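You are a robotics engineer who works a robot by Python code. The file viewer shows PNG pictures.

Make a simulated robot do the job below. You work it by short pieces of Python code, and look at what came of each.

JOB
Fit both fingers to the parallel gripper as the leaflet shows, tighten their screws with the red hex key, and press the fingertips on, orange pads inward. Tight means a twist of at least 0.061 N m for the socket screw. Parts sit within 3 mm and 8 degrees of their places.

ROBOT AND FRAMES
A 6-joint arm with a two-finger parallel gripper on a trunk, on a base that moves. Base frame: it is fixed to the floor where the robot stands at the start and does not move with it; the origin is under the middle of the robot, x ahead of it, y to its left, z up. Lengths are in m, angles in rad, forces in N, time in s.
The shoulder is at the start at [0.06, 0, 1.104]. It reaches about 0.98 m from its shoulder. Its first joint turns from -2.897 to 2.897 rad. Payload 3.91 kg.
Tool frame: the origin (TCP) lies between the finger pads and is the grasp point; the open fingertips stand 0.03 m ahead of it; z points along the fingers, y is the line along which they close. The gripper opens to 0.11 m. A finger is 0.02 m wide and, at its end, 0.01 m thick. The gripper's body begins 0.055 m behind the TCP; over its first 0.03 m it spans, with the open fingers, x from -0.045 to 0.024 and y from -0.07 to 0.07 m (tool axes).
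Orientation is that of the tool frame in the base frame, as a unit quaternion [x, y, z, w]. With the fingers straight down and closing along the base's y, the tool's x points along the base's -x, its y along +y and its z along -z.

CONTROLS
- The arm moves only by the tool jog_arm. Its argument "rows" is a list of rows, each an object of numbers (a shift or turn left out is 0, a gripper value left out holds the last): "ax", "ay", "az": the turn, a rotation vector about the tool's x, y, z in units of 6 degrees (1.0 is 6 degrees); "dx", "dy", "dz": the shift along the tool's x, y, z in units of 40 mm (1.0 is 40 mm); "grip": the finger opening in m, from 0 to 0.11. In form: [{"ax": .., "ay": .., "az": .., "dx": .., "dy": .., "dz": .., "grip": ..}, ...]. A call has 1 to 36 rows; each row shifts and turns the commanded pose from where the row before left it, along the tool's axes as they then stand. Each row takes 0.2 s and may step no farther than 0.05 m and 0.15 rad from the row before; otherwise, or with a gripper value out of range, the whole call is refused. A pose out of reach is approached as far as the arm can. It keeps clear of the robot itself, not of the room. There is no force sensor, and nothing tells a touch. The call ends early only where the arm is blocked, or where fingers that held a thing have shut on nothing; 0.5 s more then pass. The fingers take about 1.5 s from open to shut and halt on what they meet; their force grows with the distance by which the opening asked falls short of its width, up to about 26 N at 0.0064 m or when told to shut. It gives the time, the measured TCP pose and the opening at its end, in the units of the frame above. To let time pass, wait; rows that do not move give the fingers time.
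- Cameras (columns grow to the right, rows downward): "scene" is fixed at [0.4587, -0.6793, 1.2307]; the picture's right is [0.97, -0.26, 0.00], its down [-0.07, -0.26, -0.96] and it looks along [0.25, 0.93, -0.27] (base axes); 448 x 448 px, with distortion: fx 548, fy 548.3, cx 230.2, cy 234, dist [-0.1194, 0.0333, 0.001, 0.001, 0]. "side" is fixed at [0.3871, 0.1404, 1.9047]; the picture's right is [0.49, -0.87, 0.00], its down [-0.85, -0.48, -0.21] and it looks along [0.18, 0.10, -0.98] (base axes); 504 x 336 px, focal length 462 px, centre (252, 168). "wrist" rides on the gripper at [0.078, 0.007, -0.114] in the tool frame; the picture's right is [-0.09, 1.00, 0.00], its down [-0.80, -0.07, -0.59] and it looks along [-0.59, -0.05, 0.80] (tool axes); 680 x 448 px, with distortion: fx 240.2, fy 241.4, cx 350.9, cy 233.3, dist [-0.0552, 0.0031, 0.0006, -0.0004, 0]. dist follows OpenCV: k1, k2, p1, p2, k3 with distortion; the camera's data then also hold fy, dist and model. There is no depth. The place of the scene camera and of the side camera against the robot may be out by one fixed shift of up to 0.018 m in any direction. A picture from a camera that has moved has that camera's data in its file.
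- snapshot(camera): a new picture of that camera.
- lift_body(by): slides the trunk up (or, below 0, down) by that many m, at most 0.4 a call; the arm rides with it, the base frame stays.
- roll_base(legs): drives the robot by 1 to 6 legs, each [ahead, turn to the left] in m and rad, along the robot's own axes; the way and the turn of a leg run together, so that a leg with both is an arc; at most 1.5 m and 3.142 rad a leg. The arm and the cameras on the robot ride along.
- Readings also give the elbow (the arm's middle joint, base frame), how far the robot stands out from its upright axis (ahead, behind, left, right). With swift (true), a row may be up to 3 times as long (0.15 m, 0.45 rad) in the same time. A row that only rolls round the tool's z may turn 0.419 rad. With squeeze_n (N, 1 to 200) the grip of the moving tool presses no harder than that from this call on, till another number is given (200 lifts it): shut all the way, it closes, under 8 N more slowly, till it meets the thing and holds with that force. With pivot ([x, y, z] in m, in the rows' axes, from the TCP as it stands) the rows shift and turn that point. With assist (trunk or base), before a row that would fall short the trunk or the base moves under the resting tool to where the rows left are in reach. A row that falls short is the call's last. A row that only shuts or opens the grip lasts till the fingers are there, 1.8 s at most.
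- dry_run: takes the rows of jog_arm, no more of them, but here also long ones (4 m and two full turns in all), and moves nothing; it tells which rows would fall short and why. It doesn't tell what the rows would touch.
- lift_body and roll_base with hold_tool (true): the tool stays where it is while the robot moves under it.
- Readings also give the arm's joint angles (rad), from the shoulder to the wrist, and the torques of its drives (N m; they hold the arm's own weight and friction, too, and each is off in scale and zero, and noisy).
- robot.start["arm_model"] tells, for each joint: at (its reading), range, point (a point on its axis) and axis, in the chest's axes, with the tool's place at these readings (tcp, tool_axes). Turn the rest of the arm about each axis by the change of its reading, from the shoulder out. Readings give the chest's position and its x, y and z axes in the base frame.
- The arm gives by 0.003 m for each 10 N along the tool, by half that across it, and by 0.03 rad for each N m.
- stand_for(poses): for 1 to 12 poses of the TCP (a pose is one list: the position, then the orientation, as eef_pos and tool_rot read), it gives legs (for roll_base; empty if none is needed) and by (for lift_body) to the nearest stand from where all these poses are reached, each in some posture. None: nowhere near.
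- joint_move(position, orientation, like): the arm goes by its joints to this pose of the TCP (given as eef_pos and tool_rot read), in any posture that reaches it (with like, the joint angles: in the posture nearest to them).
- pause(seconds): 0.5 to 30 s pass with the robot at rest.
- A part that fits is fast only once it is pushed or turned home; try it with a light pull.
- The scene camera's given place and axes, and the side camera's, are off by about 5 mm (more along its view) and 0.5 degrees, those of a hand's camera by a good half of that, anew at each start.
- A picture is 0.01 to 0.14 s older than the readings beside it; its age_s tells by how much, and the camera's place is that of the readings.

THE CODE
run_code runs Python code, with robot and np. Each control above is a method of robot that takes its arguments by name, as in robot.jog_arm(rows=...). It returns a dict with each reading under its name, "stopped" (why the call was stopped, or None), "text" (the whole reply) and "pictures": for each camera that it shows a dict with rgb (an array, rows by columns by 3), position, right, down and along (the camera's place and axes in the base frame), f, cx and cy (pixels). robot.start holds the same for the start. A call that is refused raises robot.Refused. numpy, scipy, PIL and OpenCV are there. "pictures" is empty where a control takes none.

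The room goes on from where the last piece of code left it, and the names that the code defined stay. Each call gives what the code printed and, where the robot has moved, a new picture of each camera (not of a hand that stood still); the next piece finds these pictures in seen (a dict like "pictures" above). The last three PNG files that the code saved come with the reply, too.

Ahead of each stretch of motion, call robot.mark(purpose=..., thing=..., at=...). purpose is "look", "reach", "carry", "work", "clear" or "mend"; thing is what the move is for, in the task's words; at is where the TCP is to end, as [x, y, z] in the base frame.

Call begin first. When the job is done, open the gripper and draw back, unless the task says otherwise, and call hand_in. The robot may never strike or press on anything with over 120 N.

Request:
begin()

```text
The code runs in /workdir/runs/start0.
time: 0.0
eef_pos: [0.4299, -0.2368, 1.0882]
tool_rot: [0.0, 1.0, 0.0, 0.0]
opening: 0.1101
joint angles: [0.572, 0.213, 0.0, 2.005, 0.0, 0.923, -0.572]
joint torques: [-0.73, -13.52, 1.96, -8.37, 0.0, 0.15, 0.2]
elbow: [0.1609, -0.0653, 1.4893]
trunk travel left (down, up): [-0.529, 0.081]
robot x, y, heading: [0.0028, -0.0045, -0.001]
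stands out: [0.488, 0.26, 0.263, 0.308]
chest position: [-0.0004, 0.0004, 1.104]
chest axes: [[1.0, 0.0, -0.0001], [0.0, 1.0, 0.0], [0.0001, 0.0, 1.0]]
at 0 s; pictures: scene, wrist, side
```

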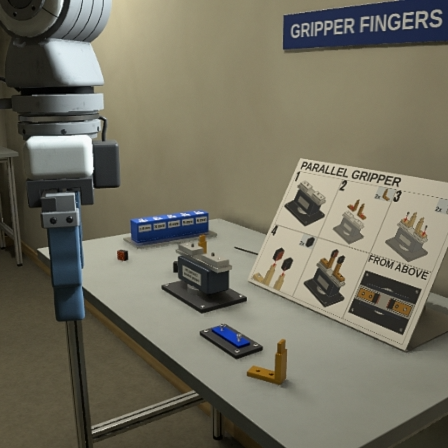

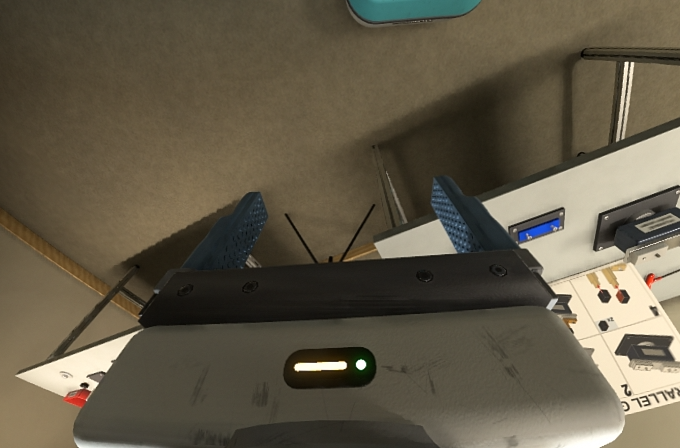

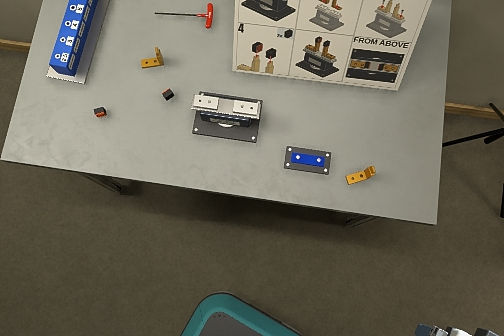

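```python
import cv2, json
from PIL import Image
print(robot.start.keys())
print(robot.start['text'])
print(robot.start['arm_model'])
P=robot.start['pictures']
for k,v in P.items():
    print(k,{a:(b if a!='rgb' else b.shape) for a,b in v.items()})
def crop(pic,x0,y0,x1,y1,s,name):
    im=pic['rgb'] if isinstance(pic,dict) else pic
    c=cv2.resize(im[y0:y1,x0:x1],None,fx=s,fy=s,interpolation=cv2.INTER_CUBIC)
    Image.fromarray(c).save(name)
crop(P['scene'],240,150,448,360,5,'a.png')
crop(P['scene'],100,190,310,400,5,'b.png')
crop(P['side'],0,0,450,230,3,'c.png')
```

```text
dict_keys(['stopped', 'text', 'time', 'eef_pos', 'tool_rot', 'opening', 'joint angles', 'joint torques', 'elbow', 'trunk travel left (down, up)', 'robot x, y, heading', 'stands out', 'chest position', 'chest axes', 'pictures', 'arm_model'])
time: 0.0
eef_pos: [0.4299, -0.2368, 1.0882]
tool_rot: [0.0, 1.0, 0.0, 0.0]
opening: 0.1101
joint angles: [0.572, 0.213, 0.0, 2.005, 0.0, 0.923, -0.572]
joint torques: [-0.73, -13.52, 1.96, -8.37, 0.0, 0.15, 0.2]
elbow: [0.1609, -0.0653, 1.4893]
trunk travel left (down, up): [-0.529, 0.081]
robot x, y, heading: [0.0028, -0.0045, -0.001]
stands out: [0.488, 0.26, 0.263, 0.308]
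chest position: [-0.0004, 0.0004, 1.104]
chest axes: [[1.0, 0.0, -0.0001], [0.0, 1.0, 0.0], [0.0001, 0.0, 1.0]]
{'at': [0.57177, 0.21206, 0.0, 2.00573, 0.0, 0.9238, -0.5716], 'range': [[-2.86234, 2.86234], [-1.46608, 2.05949], [0.0, 0.0], [0.03491, 2.56563], [-2.86234, 2.86234], [-2.00713, 2.00713], [-3.00197, 3.00197]], 'point': [[0.0599, 0.0, -0.1598], [0.0599, 0.0, 0.0002], [0.0811, -0.0137, 0.1175], [0.1618, -0.0656, 0.3832], [0.2604, -0.129, 0.342], [0.4292, -0.2376, 0.1904], [0.4292, -0.2376, 0.1204]], 'axis': [[0.0001, 0.0, -1.0], [0.5411, 0.841, 0.0], [0.0, 0.0, 0.0], [0.5411, 0.841, 0.0], [0.671, -0.4317, -0.6028], [0.541, 0.841, 0.0], [0.0, 0.0, -1.0]], 'slides': [False, False, False, False, False, False, False], 'tcp': [0.4292, -0.2376, -0.0146], 'tool_axes': [[-1.0, 0.0, 0.0], [0.0, 1.0, 0.0], [0.0, 0.0, -1.0]]}
scene {'position': array([ 0.4587, -0.6793,  1.2307]), 'right': array([ 0.9663, -0.2574,  0.    ]), 'down': array([-0.0689, -0.2589, -0.9634]), 'along': array([ 0.2479,  0.931 , -0.2679]), 'f': 548.0, 'cx': 230.2, 'cy': 234.0, 'fy': 548.3, 'dist': array([-0.1194,  0.0333,  0.001 ,  0.001 ,  0.    ]), 'model': 'radial', 'age_s': 0.084, 'rgb': (448, 448, 3)}
wrist {'position': array([ 0.3493, -0.2318,  1.2028]), 'right': array([8.810e-02, 9.961e-01, 6.000e-04]), 'down': array([ 0.8008, -0.0712,  0.5947]), 'along': array([ 0.5925, -0.0519, -0.804 ]), 'f': 240.2, 'cx': 350.9, 'cy': 233.3, 'fy': 241.4, 'dist': array([-0.0552,  0.0031,  0.0006, -0.0004,  0.    ]), 'model': 'radial', 'age_s': 0.054, 'rgb': (448, 680, 3)}
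side {'position': array([0.3871, 0.1404, 1.9047]), 'right': array([ 0.495 , -0.8689,  0.    ]), 'down': array([-0.8497, -0.4841, -0.2092]), 'along': array([ 0.1818,  0.1036, -0.9779]), 'f': 461.6, 'cx': 252.0, 'cy': 168.0, 'age_s': 0.058, 'rgb': (336, 504, 3)}
at 0 s; pictures: a.png, b.png, c.png
```

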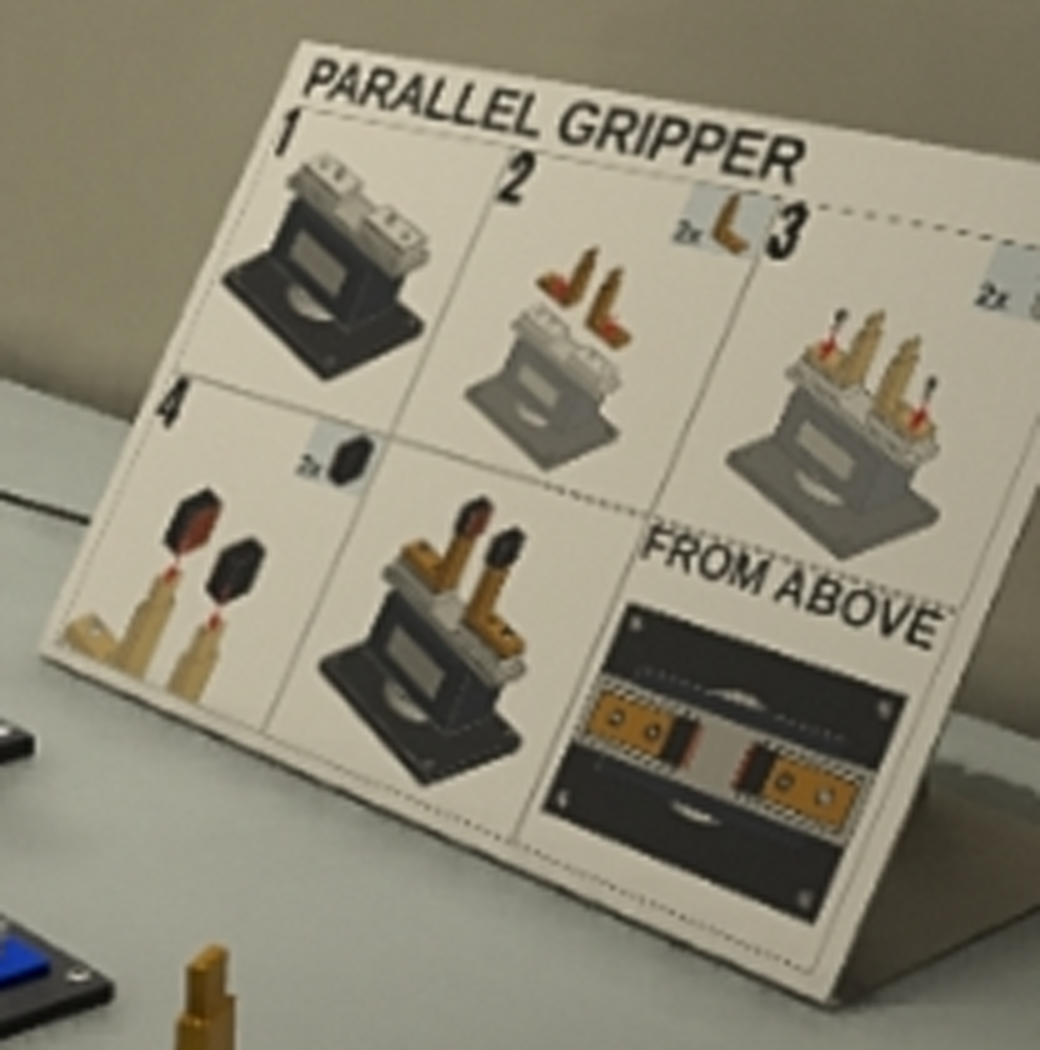

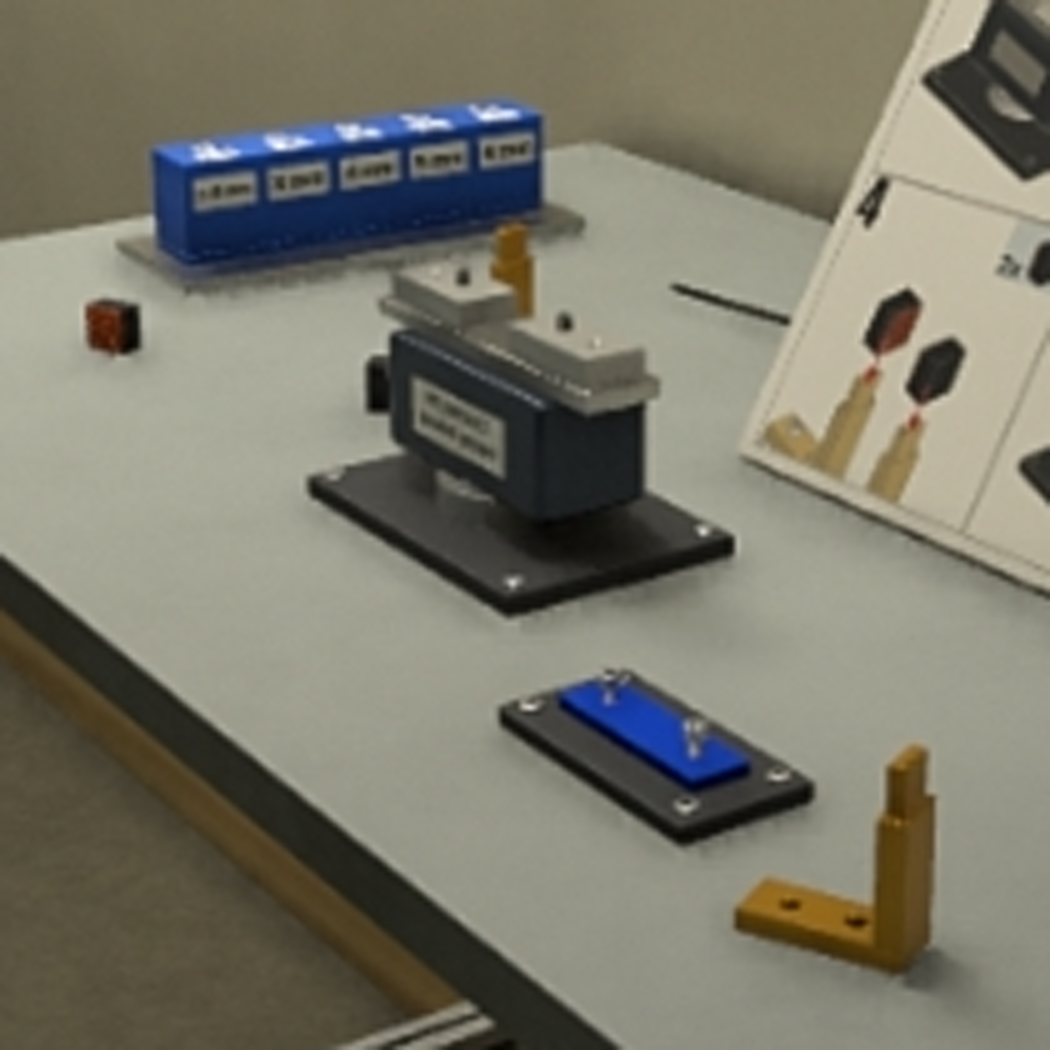

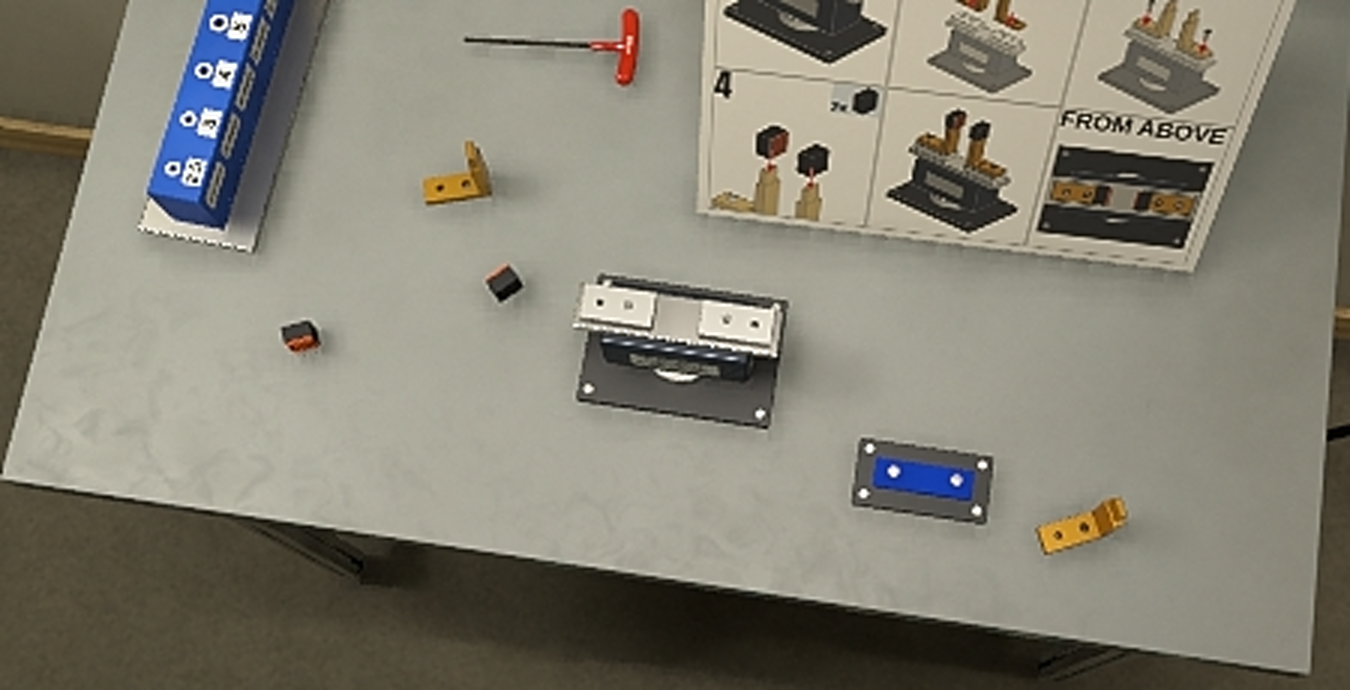

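```python
from scipy.spatial.transform import Rotation as Rot
from scipy.optimize import least_squares
np.set_printoptions(precision=4,suppress=True,linewidth=160)
def Kd(p):
    K=np.array([[p['f'],0,p['cx']],[0,p.get('fy',p['f']),p['cy']],[0,0,1.]])
    return K,np.array(p.get('dist',np.zeros(5)),float)
def Rc(p): return np.array([p['right'],p['down'],p['along']],float).T
def ray(p,uv):
    K,d=Kd(p)
    n=cv2.undistortPointsIter(np.array(uv,float).reshape(-1,1,2),K,d,None,None,(3,100,1e-10)).reshape(2)
    v=Rc(p)@np.array([n[0],n[1],1]);return np.array(p['position'],float),v/np.linalg.norm(v)
def proj(p,X):
    K,d=Kd(p);X=np.array(X,float).reshape(-1,3)
    c=(X-p['position'])@Rc(p)
    u=cv2.projectPoints(c,np.zeros(3),np.zeros(3),K,d)[0].reshape(-1,2)
    return u
def onz(p,uv,z):
    o,v=ray(p,uv);return o+v*(z-o[2])/v[2]
def tri(*obs):
    A=np.zeros((3,3));b=np.zeros(3)
    rs=[ray(p,uv) for p,uv in obs]
    for o,v in rs:
        M=np.eye(3)-np.outer(v,v);A+=M;b+=M@o
    X=np.linalg.solve(A,b)
    return X,[float(np.linalg.norm(np.cross(X-o,v))) for o,v in rs]
def snap(cam,n=8):
    ims=[]
    for i in range(n):
        r=robot.snapshot(camera=cam);p=r['pictures'][cam];ims.append(p['rgb'].astype(np.float32))
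    p=dict(p);p['rgbf']=np.mean(ims,0);p['rgb']=np.clip(p['rgbf']+.5,0,255).astype(np.uint8);p['r']={k:v for k,v in r.items() if k!='pictures'}
    return p
def zoom(pic,x0,y0,x1,y1,s,name,pts=None,grid=10,gamma=1.0,lines=None):
    im=pic['rgb'] if isinstance(pic,dict) else pic
    x0,y0,x1,y1=[int(v) for v in (x0,y0,x1,y1)]
    x0=max(x0,0);y0=max(y0,0);x1=min(x1,im.shape[1]);y1=min(y1,im.shape[0])
    c=im[y0:y1,x0:x1]
    if gamma!=1: c=(255*(c/255.)**gamma).astype(np.uint8)
    c=cv2.resize(c,None,fx=s,fy=s,interpolation=cv2.INTER_CUBIC).copy()
    T=lambda u:(int(round((u[0]-x0+.5)*s-.5)),int(round((u[1]-y0+.5)*s-.5)))
    if grid:
        for x in range((x0//grid+1)*grid,x1,grid):
            X=T((x,0))[0];cv2.line(c,(X,0),(X,8),(255,255,0),1);cv2.putText(c,str(x),(X-12,20),0,.38,(255,255,0),1)
            for y in range((y0//grid+1)*grid,y1,grid): cv2.circle(c,T((x,y)),1,(0,255,255),-1)
        for y in range((y0//grid+1)*grid,y1,grid):
            Y=T((0,y))[1];cv2.line(c,(0,Y),(8,Y),(255,255,0),1);cv2.putText(c,str(y),(10,Y+4),0,.38,(255,255,0),1)
    if pts is not None:
        for u in np.array(pts).reshape(-1,2): cv2.drawMarker(c,T(u),(255,0,255),cv2.MARKER_CROSS,9,1)
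    if lines is not None:
        for a,b in lines: cv2.line(c,T(a),T(b),(0,255,0),1,cv2.LINE_AA)
    Image.fromarray(c).save(name)
S0=snap('scene');D0=snap('side');W0=snap('wrist')
print(S0['r'])
zoom(S0,150,225,270,325,9,'a.png')
zoom(D0,180,80,280,155,10,'b.png')
zoom(W0,490,170,680,420,4,'c.png')
```

```text
{'stopped': None, 'text': 'taken', 'taken': ''}
at 0 s; pictures: a.png, b.png, c.png
```

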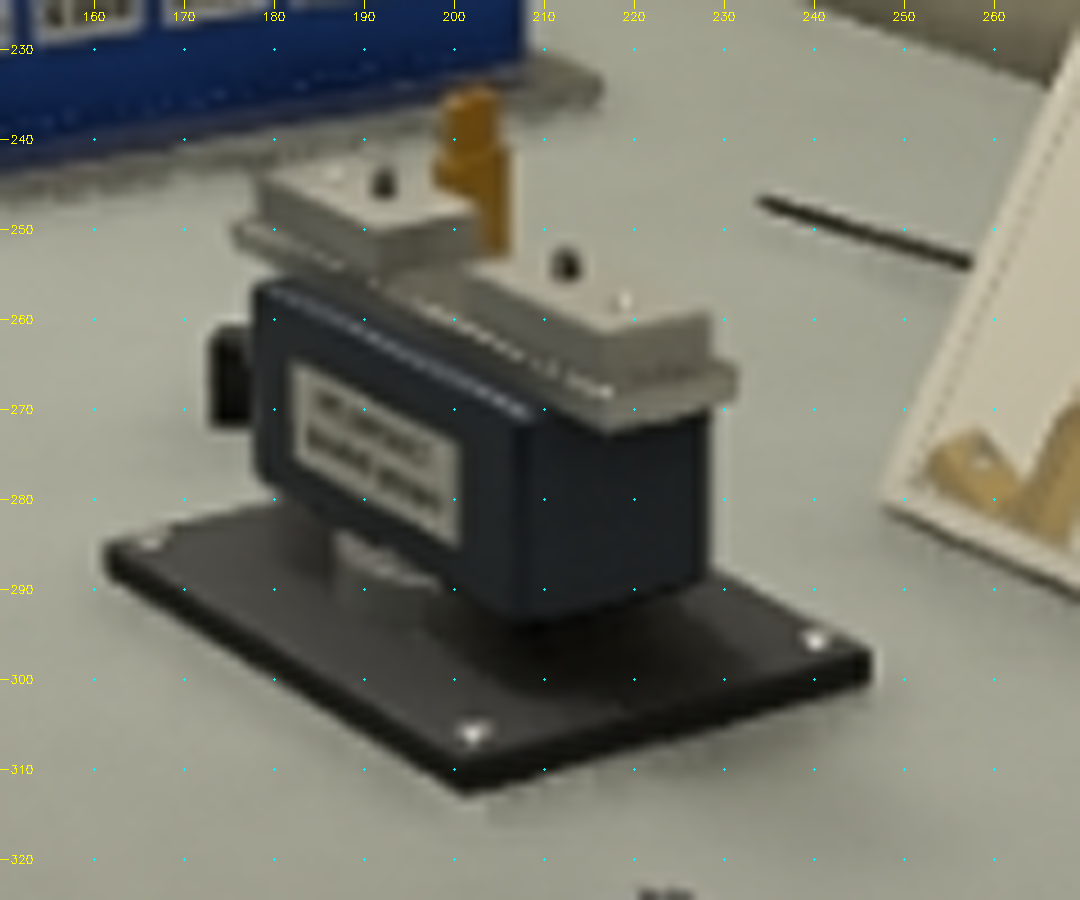

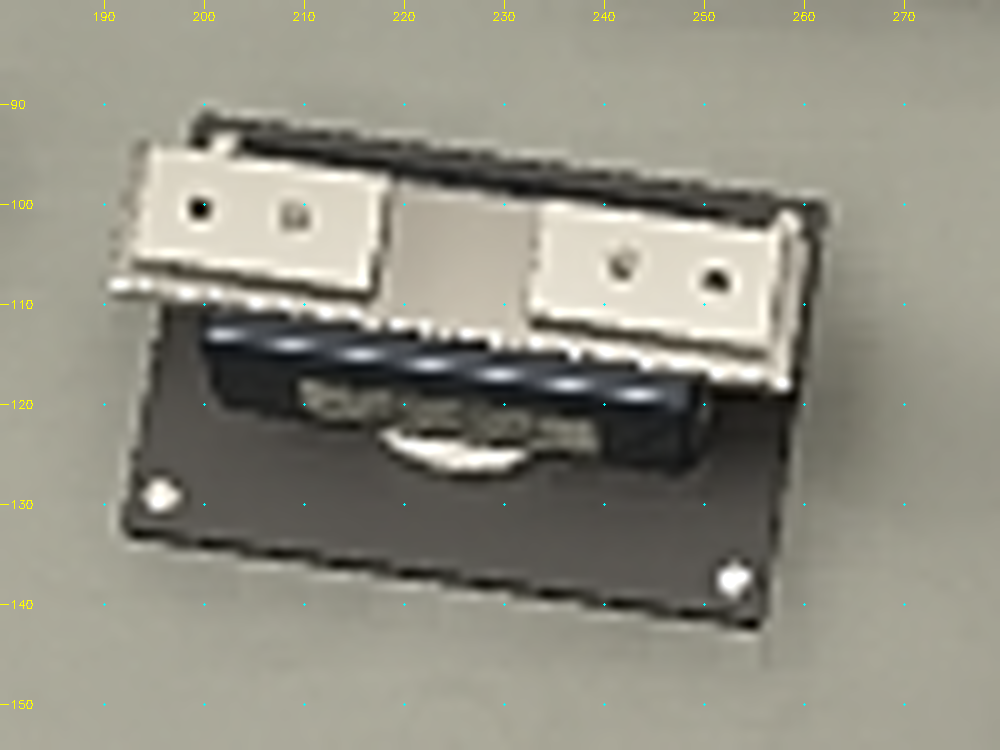

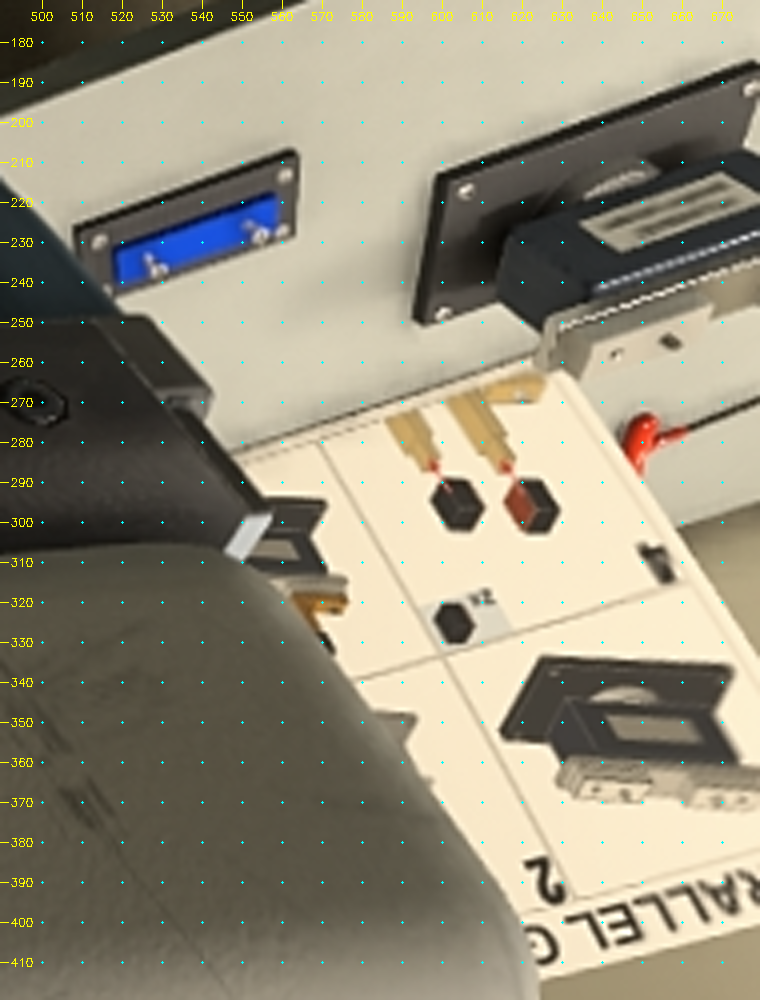

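```python
zoom(S0,190,310,300,395,10,'a.png')
zoom(D0,275,135,385,195,10,'b.png')
zoom(D0,85,0,225,125,8,'c.png')
```

```text
at 0 s; pictures: a.png, b.png, c.png
```

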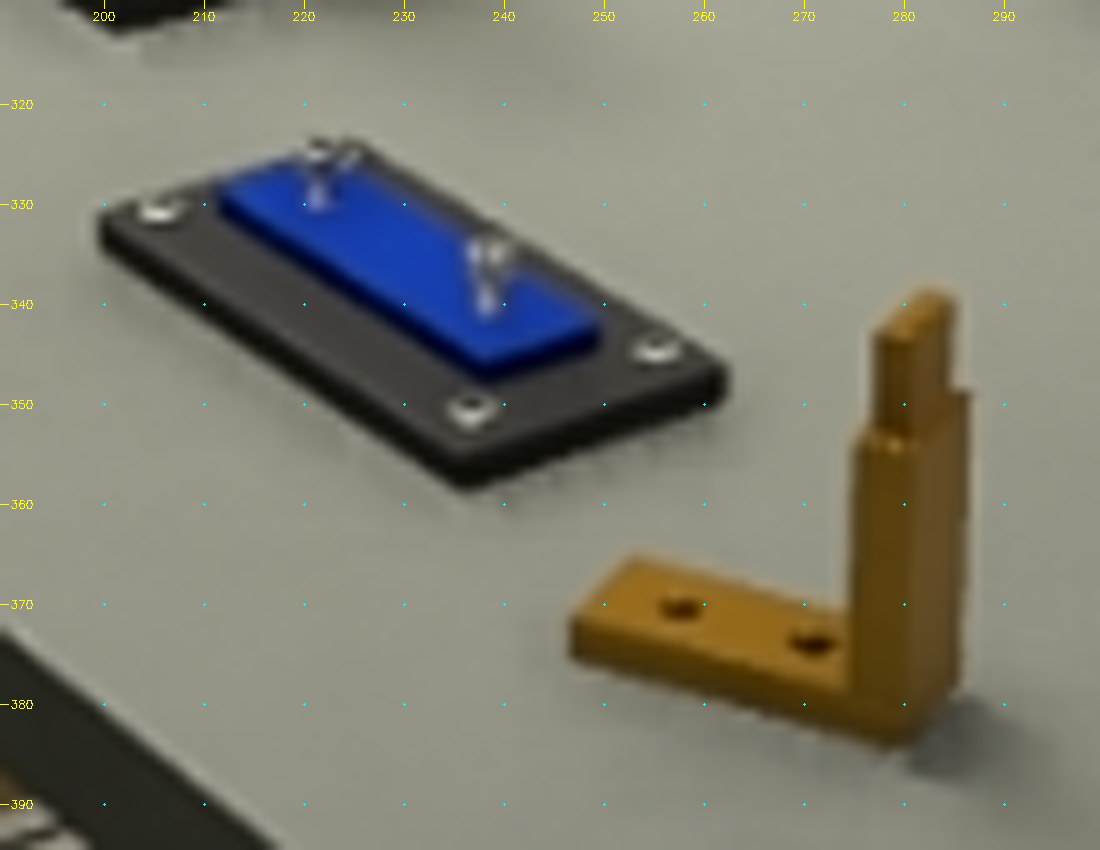

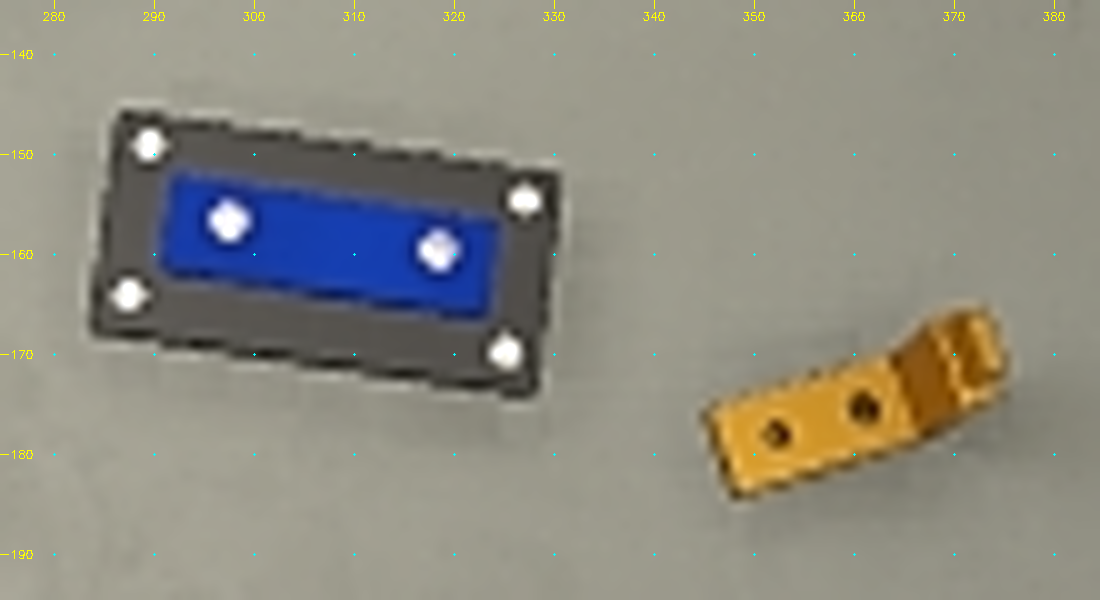

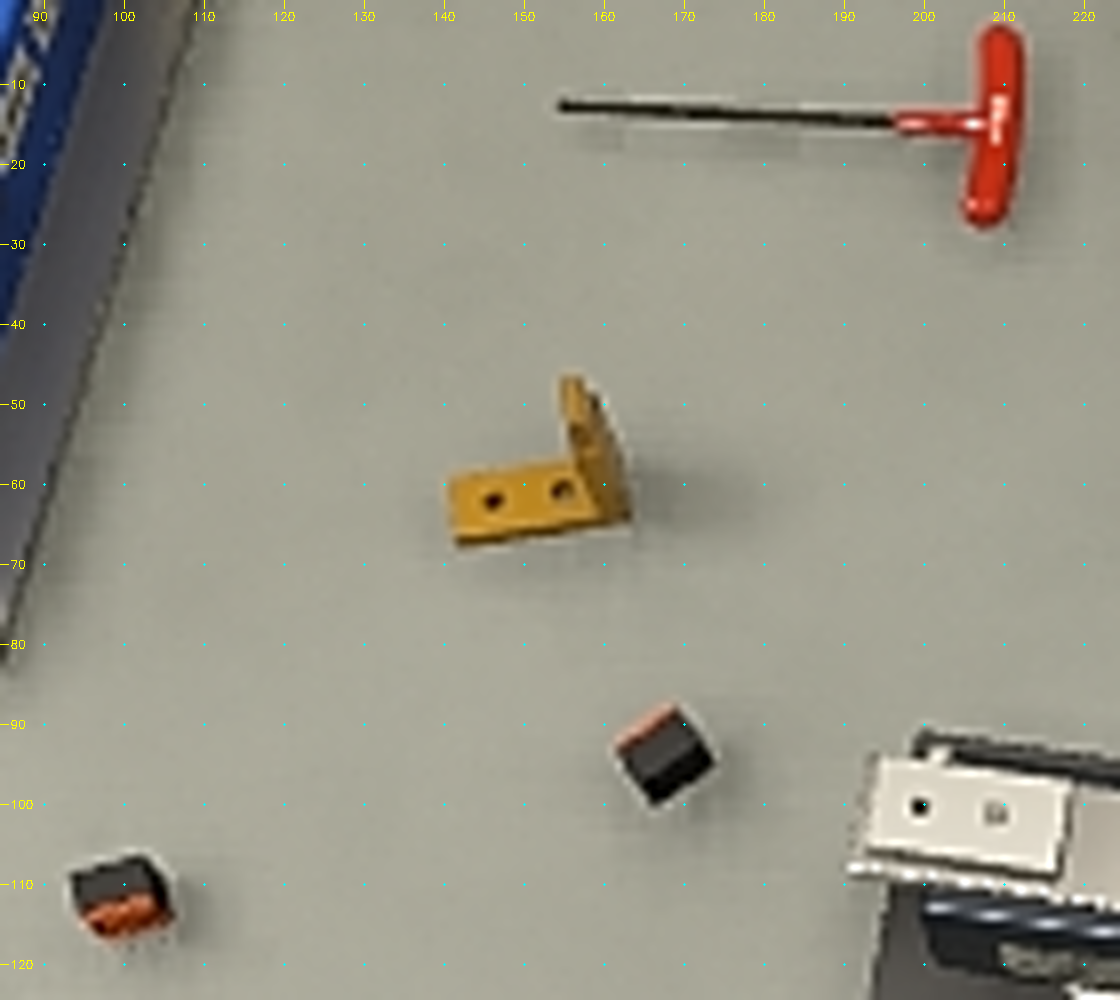

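```python
obs={
'bpFL':dict(S=(166.3,284.7),D=(195.5,129.1),W=(677.5,191.7)),
'bpFR':dict(S=(202,306),D=(253,137.5),W=(606,217)),
'bpBR':dict(S=(240.1,295.4),D=(258.3,101.5),W=(600.5,248)),
'spFL':dict(S=(205.5,330.4),D=(287.4,164),W=(561,213.2)),
'spFR':dict(S=(236.8,350.4),D=(325.1,169.7),W=(514.5,230)),
'spBR':dict(S=(255.2,344.2),D=(327.1,154.5)),
'spBL':dict(S=(224.2,325),D=(289.5,149),W=(560.2,227)),
'scr1':dict(S=(221.3,324.3),D=(297.4,156.6),W=(554.7,228.5)),
'scr2':dict(S=(238.3,334),D=(318.4,159.6),W=(529.3,237)),
'pinL':dict(S=(192.3,244.5),D=(209.1,101.2)),
'pinR':dict(S=(212.4,253.5),D=(241.9,106),W=(657.3,255)),
'holeL':dict(S=(187,243.6),D=(199.5,100.3)),
'holeR':dict(S=(219,258.2),D=(251.1,107.5),W=(643.7,258.2)),
'fAo':dict(S=(257.7,370.4),D=(352.3,177.9)),
'fAi':dict(S=(270.8,373.9),D=(361.1,175.4)),
'fAtop':dict(S=(281,340.8),D=(373.3,168.8)),
'fBtop':dict(S=(202,235.3),D=(156.3,49.5)),
'keytip':dict(S=(233.8,246.8),D=(154.3,12.6)),
}
C={'S':S0,'D':D0,'W':W0}
for k,o in obs.items():
    X,e=tri(*[(C[c],o[c]) for c in 'SD'])
    s=f"{k:7s} SD {X} {np.array(e)}"
    if 'W' in o:
        X,e=tri(*[(C[c],o[c]) for c in 'WD']); s+=f" WD {X} {np.array(e)}"
        X,e=tri(*[(C[c],o[c]) for c in 'WS']); s+=f" WS {X} {np.array(e)}"
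    print(s)
zoom(S0,105,200,225,275,9,'a.png')
zoom(D0,30,0,130,100,9,'b.png')
zoom(W0,150,150,560,340,3,'c.png',grid=20)
```

```text
bpFL    SD [0.6088 0.4265 0.8089] [0.0016 0.0016] WD [0.6062 0.4312 0.7949] [0.0038 0.0038] WS [0.6059 0.429  0.8025] [0.0074 0.0074]
bpFR    SD [0.6596 0.2923 0.8093] [0.0009 0.0009] WD [0.6601 0.2959 0.7919] [0.003 0.003] WS [0.6544 0.2851 0.8068] [0.0071 0.0071]
bpBR    SD [0.7471 0.327  0.809 ] [0.0005 0.0005] WD [0.7497 0.3309 0.7926] [0.0025 0.0025] WS [0.7423 0.3204 0.8064] [0.0064 0.0064]
spFL    SD [0.6432 0.1866 0.8079] [0.0009 0.0009] WD [0.6446 0.1886 0.7875] [0.0026 0.0026] WS [0.6366 0.1752 0.8078] [0.0075 0.0075]
spFR    SD [0.6763 0.1001 0.8077] [0.0011 0.0011] WD [0.6802 0.0999 0.7857] [0.0009 0.0009] WS [0.6689 0.0861 0.8099] [0.007 0.007]
spBR    SD [0.7123 0.1136 0.8076] [0.0009 0.0009]
spBL    SD [0.6798 0.2001 0.8076] [0.0018 0.0018] WD [0.6811 0.2025 0.7876] [0.0024 0.0024] WS [0.6745 0.1917 0.8055] [0.008 0.008]
scr1    SD [0.6683 0.1737 0.8223] [0.0014 0.0014] WD [0.6705 0.1751 0.8035] [0.0014 0.0014] WS [0.6626 0.1625 0.8224] [0.0069 0.0069]
scr2    SD [0.6861 0.1263 0.8238] [0.0011 0.0011] WD [0.6899 0.1268 0.802 ] [0.0013 0.0013] WS [0.6789 0.113  0.8247] [0.0074 0.0074]
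pinL    SD [0.6639 0.4101 0.8997] [0.0023 0.0023]
pinR    SD [0.691  0.3388 0.8995] [0.0021 0.0021] WD [0.6902 0.3425 0.8868] [0.0026 0.0026] WS [0.6908 0.3437 0.8924] [0.0067 0.0067]
holeL   SD [0.6561 0.4314 0.8961] [0.0026 0.0026]
holeR   SD [0.6997 0.3195 0.895 ] [0.0021 0.0021] WD [0.6994 0.3226 0.8828] [0.002 0.002] WS [0.6994 0.322  0.889 ] [0.0063 0.0063]
fAo     SD [0.6913 0.0333 0.8053] [0.0008 0.0008]
fAi     SD [0.7072 0.0176 0.8055] [0.0007 0.0007]
fAtop   SD [0.7178 0.0068 0.8649] [0.0008 0.0008]
fBtop   SD [0.7246 0.5998 0.8639] [0.0025 0.0025]
keytip  SD [0.8312 0.6888 0.7999] [0.0019 0.0019]
at 0 s; pictures: a.png, b.png, c.png
```

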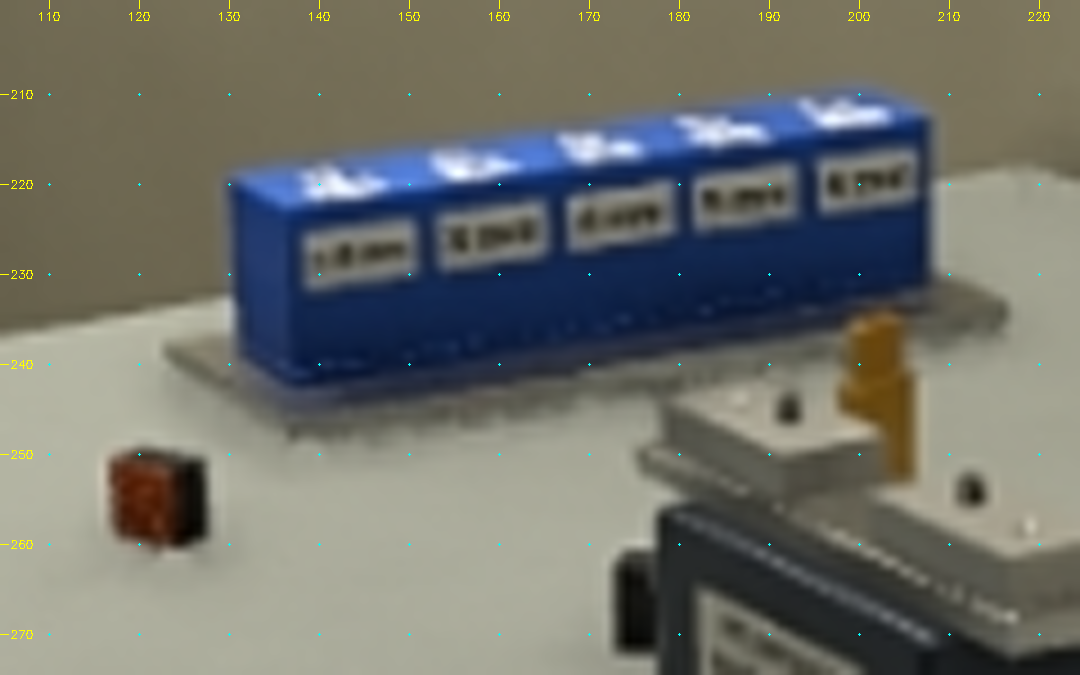

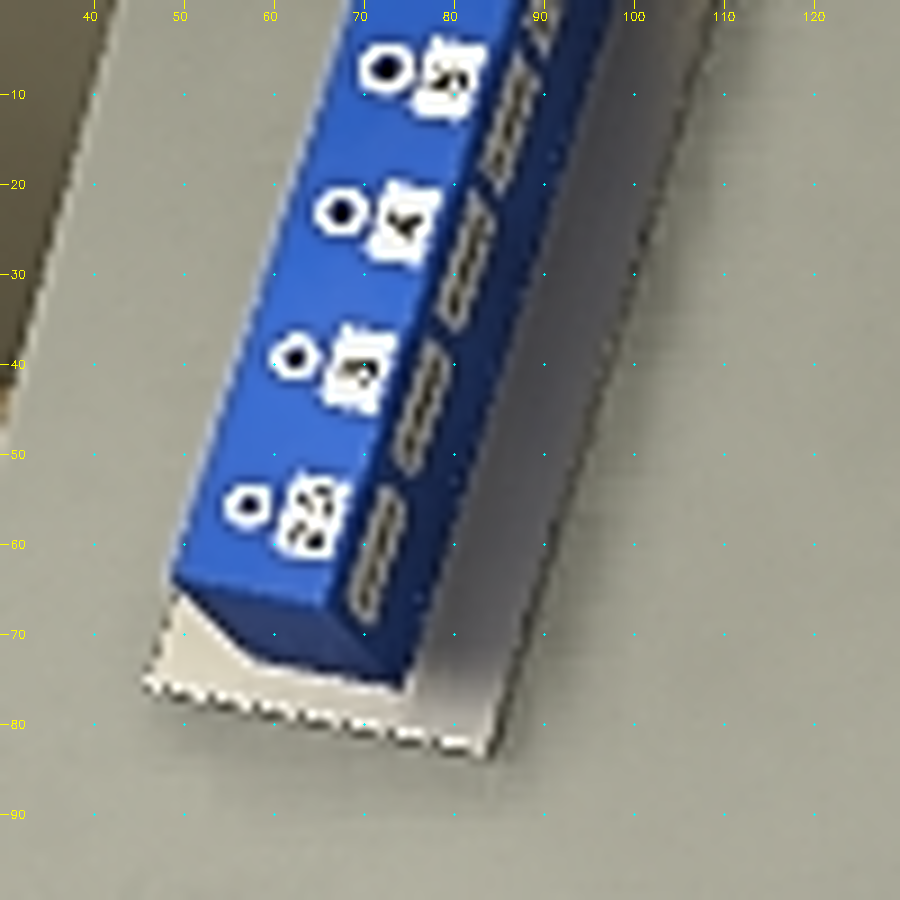

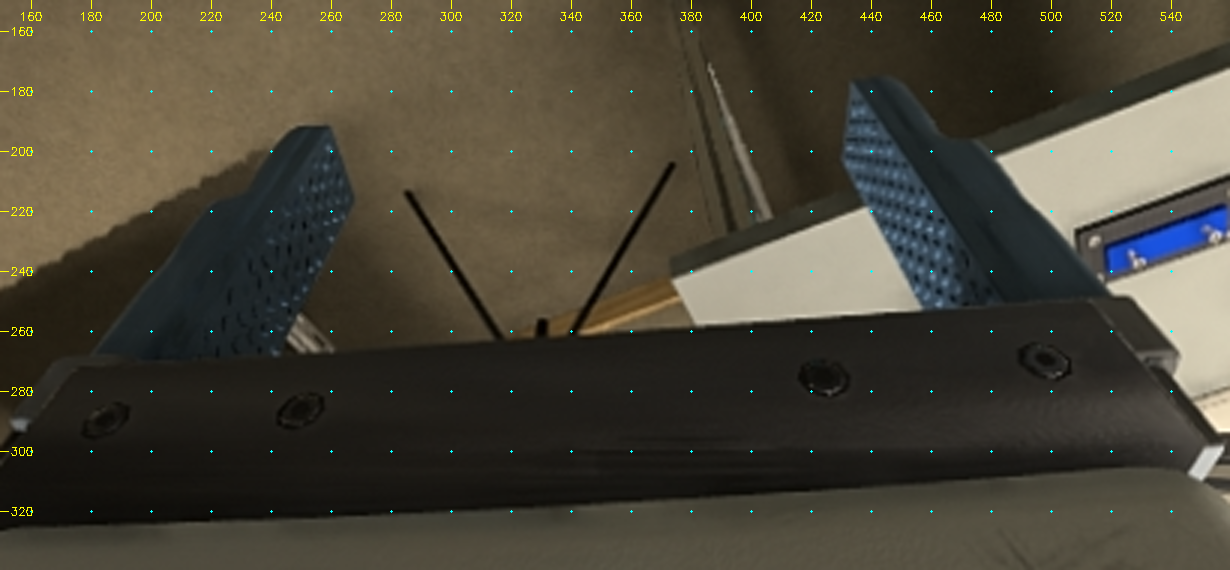

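```python
th=np.radians(21);A=np.array([np.cos(th),np.sin(th),0]);L=np.array([-np.sin(th),np.cos(th),0])
def al(X): return np.array([X@A,X@L,X[2]])
for n,uv,z in [('tabFL',(1,159.5),.797),('tabFR',(436.5,224),.797),('legL',(122,192),0),('legR',(349,223),0),('basecorner',(215,294),.25),('basefront',(300,335),.25),('baseleft',(181,335),.25),
 ('leafL',(232.5,70.5),.8),('leafR',(397.5,90),.8),('keyH',(209.3,15),.805),('keyE1',(209.6,2.5),.805),('keyE2',(207.3,28),.805),('keytip',(154.3,12.6),.799),('fBo',(146.2,62),.805),('fBi',(154.9,60.7),.805),('tip1',(98.5,109.5),.82),('tip2',(167.5,93),.82),('h3',(62.4,39.3),.86),('h5',(72.5,7),.86)]:
    X=onz(D0,uv,z);print(n,X,al(X))
for n,uv,z in [('tabFR',(373,237),.797),('legR',(376,147),0),('legL',(583,52),0),('base',(410,28),.1),('base2',(478,5),.1)]:
    X=onz(W0,uv,z);print(n,X,al(X))
o,v=ray(S0,(300,158));
for t in (1.15,1.2,1.25,1.3): print(o+v*t,al(o+v*t))
zoom(S0,0,100,150,340,4,'a.png',grid=20)
zoom(D0,190,0,230,35,24,'b.png')
```

```text
tabFL [0.3055 0.8057 0.797 ] [0.574  0.6426 0.797 ]
tabFR [ 0.6925 -0.1935  0.797 ] [ 0.5771 -0.4288  0.797 ]
legL [0.3837 0.7629 0.    ] [0.6316 0.5747 0.    ]
legR [ 0.7377 -0.1192  0.    ] [ 0.646  -0.3756  0.    ]
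basecorner [0.2435 0.2061 0.25  ] [0.3012 0.1052 0.25  ]
basefront [ 0.2707 -0.1139  0.25  ] [ 0.2119 -0.2033  0.25  ]
baseleft [0.0702 0.2379 0.25  ] [0.1509 0.197  0.25  ]
leafL [0.7898 0.4274 0.8   ] [0.8905 0.116  0.8   ]
leafR [0.9513 0.0367 0.8   ] [ 0.9013 -0.3067  0.8   ]
keyH [0.8926 0.5573 0.805 ] [1.033  0.2004 0.805 ]
keyE1 [0.9242 0.5752 0.805 ] [1.0689 0.2058 0.805 ]
keyE2 [0.858  0.5427 0.805 ] [0.9955 0.1992 0.805 ]
keytip [0.8295 0.6893 0.799 ] [1.0214 0.3462 0.799 ]
fBo [0.6987 0.6299 0.805 ] [0.878  0.3377 0.805 ]
fBi [0.7128 0.6125 0.805 ] [0.8849 0.3164 0.805 ]
tip1 [0.5295 0.6579 0.82  ] [0.7301 0.4245 0.82  ]
tip2 [0.6505 0.5326 0.82  ] [0.7982 0.2641 0.82  ]
h3 [0.6318 0.8169 0.86  ] [0.8826 0.5362 0.86  ]
h5 [0.7169 0.845  0.86  ] [0.9721 0.532  0.86  ]
tabFR [ 0.6622 -0.212   0.797 ] [ 0.5422 -0.4353  0.797 ]
legR [ 0.7191 -0.1387  0.    ] [ 0.6216 -0.3872  0.    ]
legL [0.3706 0.7594 0.    ] [0.6181 0.5761 0.    ]
base [ 0.2671 -0.0095  0.1   ] [ 0.2459 -0.1045  0.1   ]
base2 [0.2137 0.2288 0.1   ] [0.2815 0.137  0.1   ]
[0.8893 0.3763 1.0796] [0.9651 0.0326 1.0796]
[0.908  0.4222 1.073 ] [0.999  0.0687 1.073 ]
[0.9267 0.4681 1.0664] [1.0329 0.1049 1.0664]
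[0.9455 0.514  1.0598] [1.0669 0.141  1.0598]
at 0 s; pictures: a.png, b.png
```

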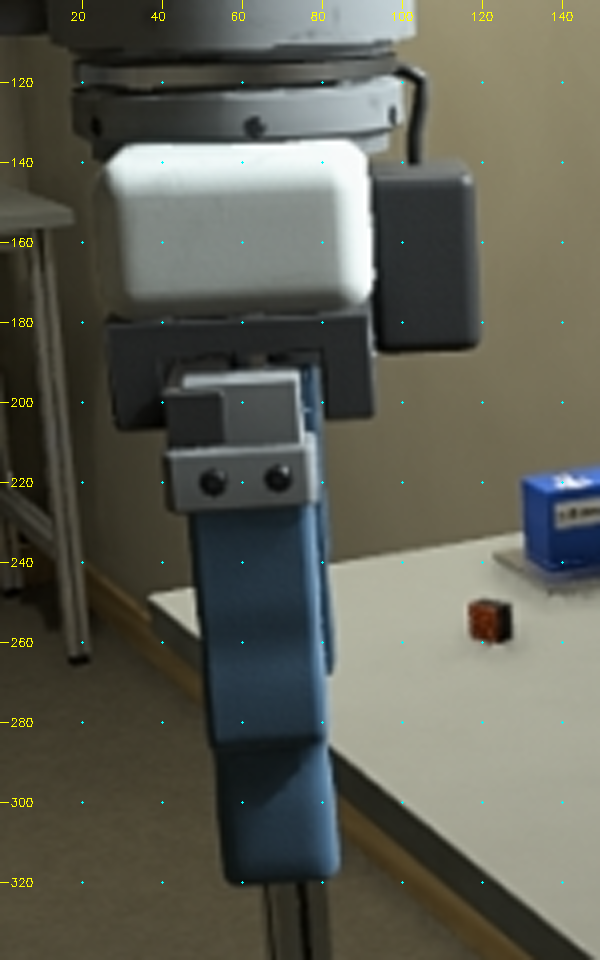

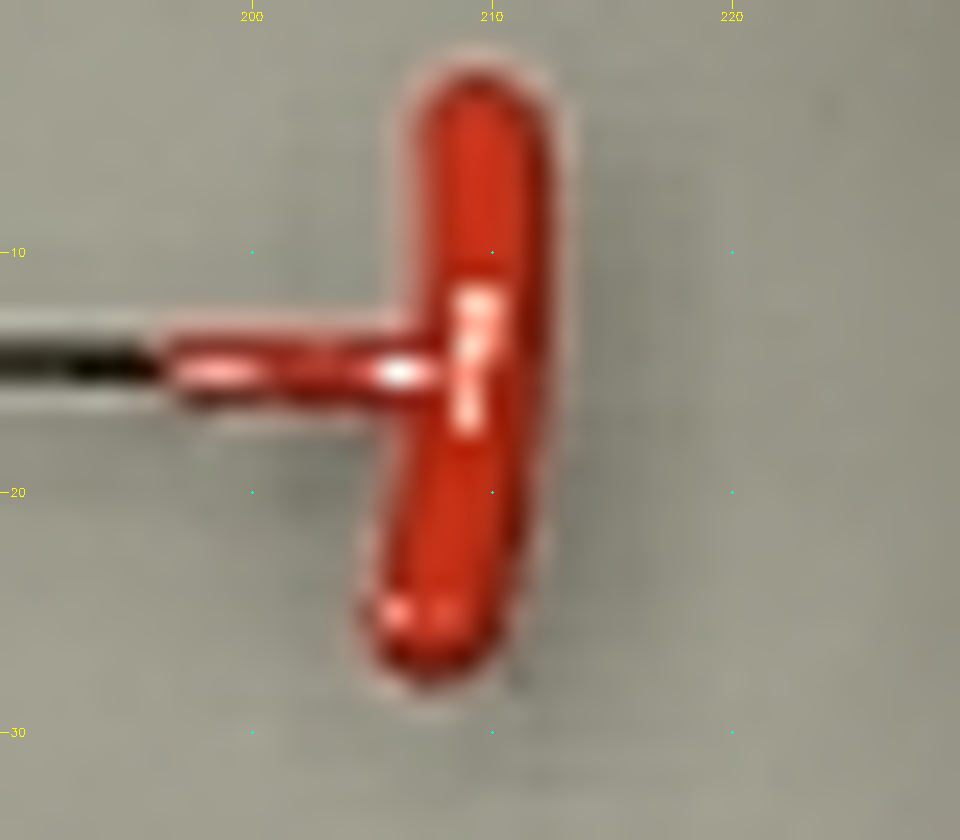

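```python
robot.mark(purpose="reach",thing="finger",at=[0.627,0.511,1.088])
r=robot.roll_base(legs=[[0.105,1.047],[0.24,0]])
print(r['text'])
```

```text
time: 5.2
eef_pos: [0.6379, 0.4994, 1.0896]
tool_rot: [-0.496, 0.868, 0.0, -0.001]
opening: 0.1101
joint angles: [0.572, 0.213, 0.0, 2.004, 0.0, 0.925, -0.571]
joint torques: [-0.97, -13.84, 1.91, -8.28, 0.02, 0.08, 0.21]
elbow: [0.3565, 0.3567, 1.4902]
trunk travel left (down, up): [-0.529, 0.081]
robot x, y, heading: [0.2198, 0.2493, 1.043]
stands out: [0.487, 0.26, 0.263, 0.308]
chest position: [0.2158, 0.2503, 1.1044]
chest axes: [[0.5067, 0.8621, 0.0004], [-0.8621, 0.5067, 0.0], [-0.0002, -0.0004, 1.0]]
at 5 s; pictures: scene, wrist, side
```

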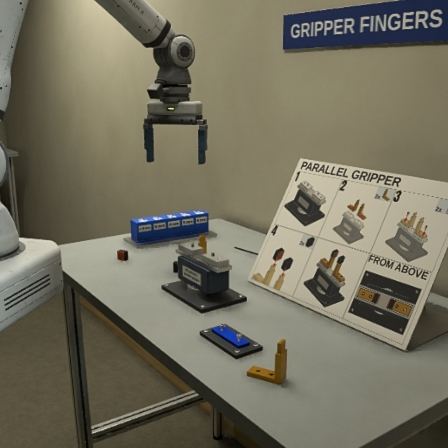

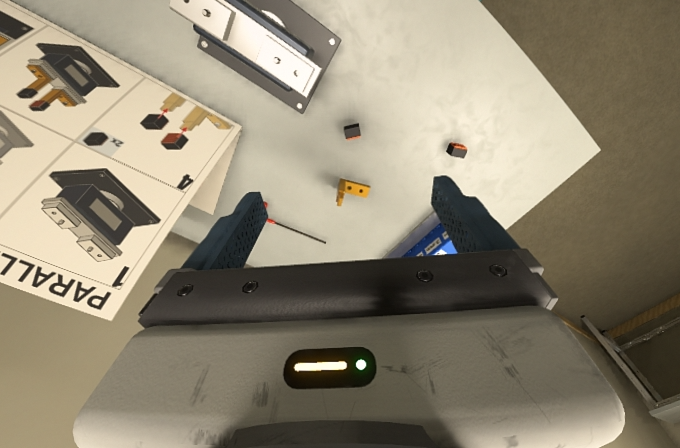

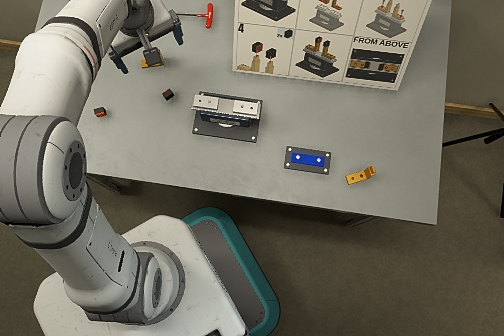

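```python
ST={'r':r}
W0['r']=robot.start
def pose(r): return np.array(r['eef_pos'],float),Rot.from_quat(r['tool_rot']).as_matrix()
VW={}
def wsnap(name,n=8):
    p=snap('wrist',n);p['r']={k:v for k,v in ST['r'].items() if k!='pictures'};VW[name]=p;return p
W1=wsnap('w1');S1=snap('scene');D1=snap('side')
for w in (W0,W1):
    p,R=pose(w['r'])
    print(w['r']['eef_pos'],w['r']['tool_rot'],w['r']['joint angles'],R.T@(w['position']-p),(R.T@Rc(w)).T.ravel())
AM=robot.start['arm_model']
def fk(q):
    T=np.eye(4)
    for i in range(7):
        ax=np.array(AM['axis'][i],float)
        if np.linalg.norm(ax)<.5: continue
        ax/=np.linalg.norm(ax);pt=np.array(AM['point'][i])
        R=Rot.from_rotvec(ax*(q[i]-AM['at'][i])).as_matrix()
        M=np.eye(4);M[:3,:3]=R;M[:3,3]=pt-R@pt;T=T@M
    return T[:3,:3]@np.array(AM['tcp'])+T[:3,3],T[:3,:3]@np.array(AM['tool_axes']).T
for w in (W0,W1):
    rr=w['r'];p,R=fk(rr['joint angles']);Cx=np.array(rr['chest axes']).T
    print(p,Cx@p+rr['chest position'],rr['eef_pos'])
zoom(W1,160,0,350,120,6,'a.png')
zoom(W1,255,110,480,255,5,'b.png')
zoom(S1,125,70,225,175,9,'c.png')
a=snap('wrist',1);b=snap('wrist',1);print(np.std(a['rgbf']-b['rgbf']),a['position'],b['position'])
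```

```text
[0.4299, -0.2368, 1.0882] [0.0, 1.0, 0.0, 0.0] [0.572, 0.213, 0.0, 2.005, 0.0, 0.923, -0.572] [ 0.0806  0.005  -0.1146] [-0.0881  0.9961 -0.0006 -0.8008 -0.0712 -0.5947 -0.5925 -0.0519  0.804 ]
[0.6379, 0.4994, 1.0896] [-0.496, 0.868, 0.0, -0.001] [0.572, 0.213, 0.0, 2.004, 0.0, 0.925, -0.571] [ 0.078   0.0072 -0.1131] [-0.0883  0.9961  0.0015 -0.8002 -0.0699 -0.5958 -0.5934 -0.0539  0.8031]
[ 0.4295 -0.2379 -0.0148] [ 0.4291 -0.2375  1.0892] [0.4299, -0.2368, 1.0882]
[ 0.4295 -0.2379 -0.0145] [0.6385 0.5    1.0901] [0.6379, 0.4994, 1.0896]
1.2021927 [0.5923 0.436  1.2028] [0.5923 0.436  1.2028]
at 5 s; pictures: a.png, b.png, c.png
```

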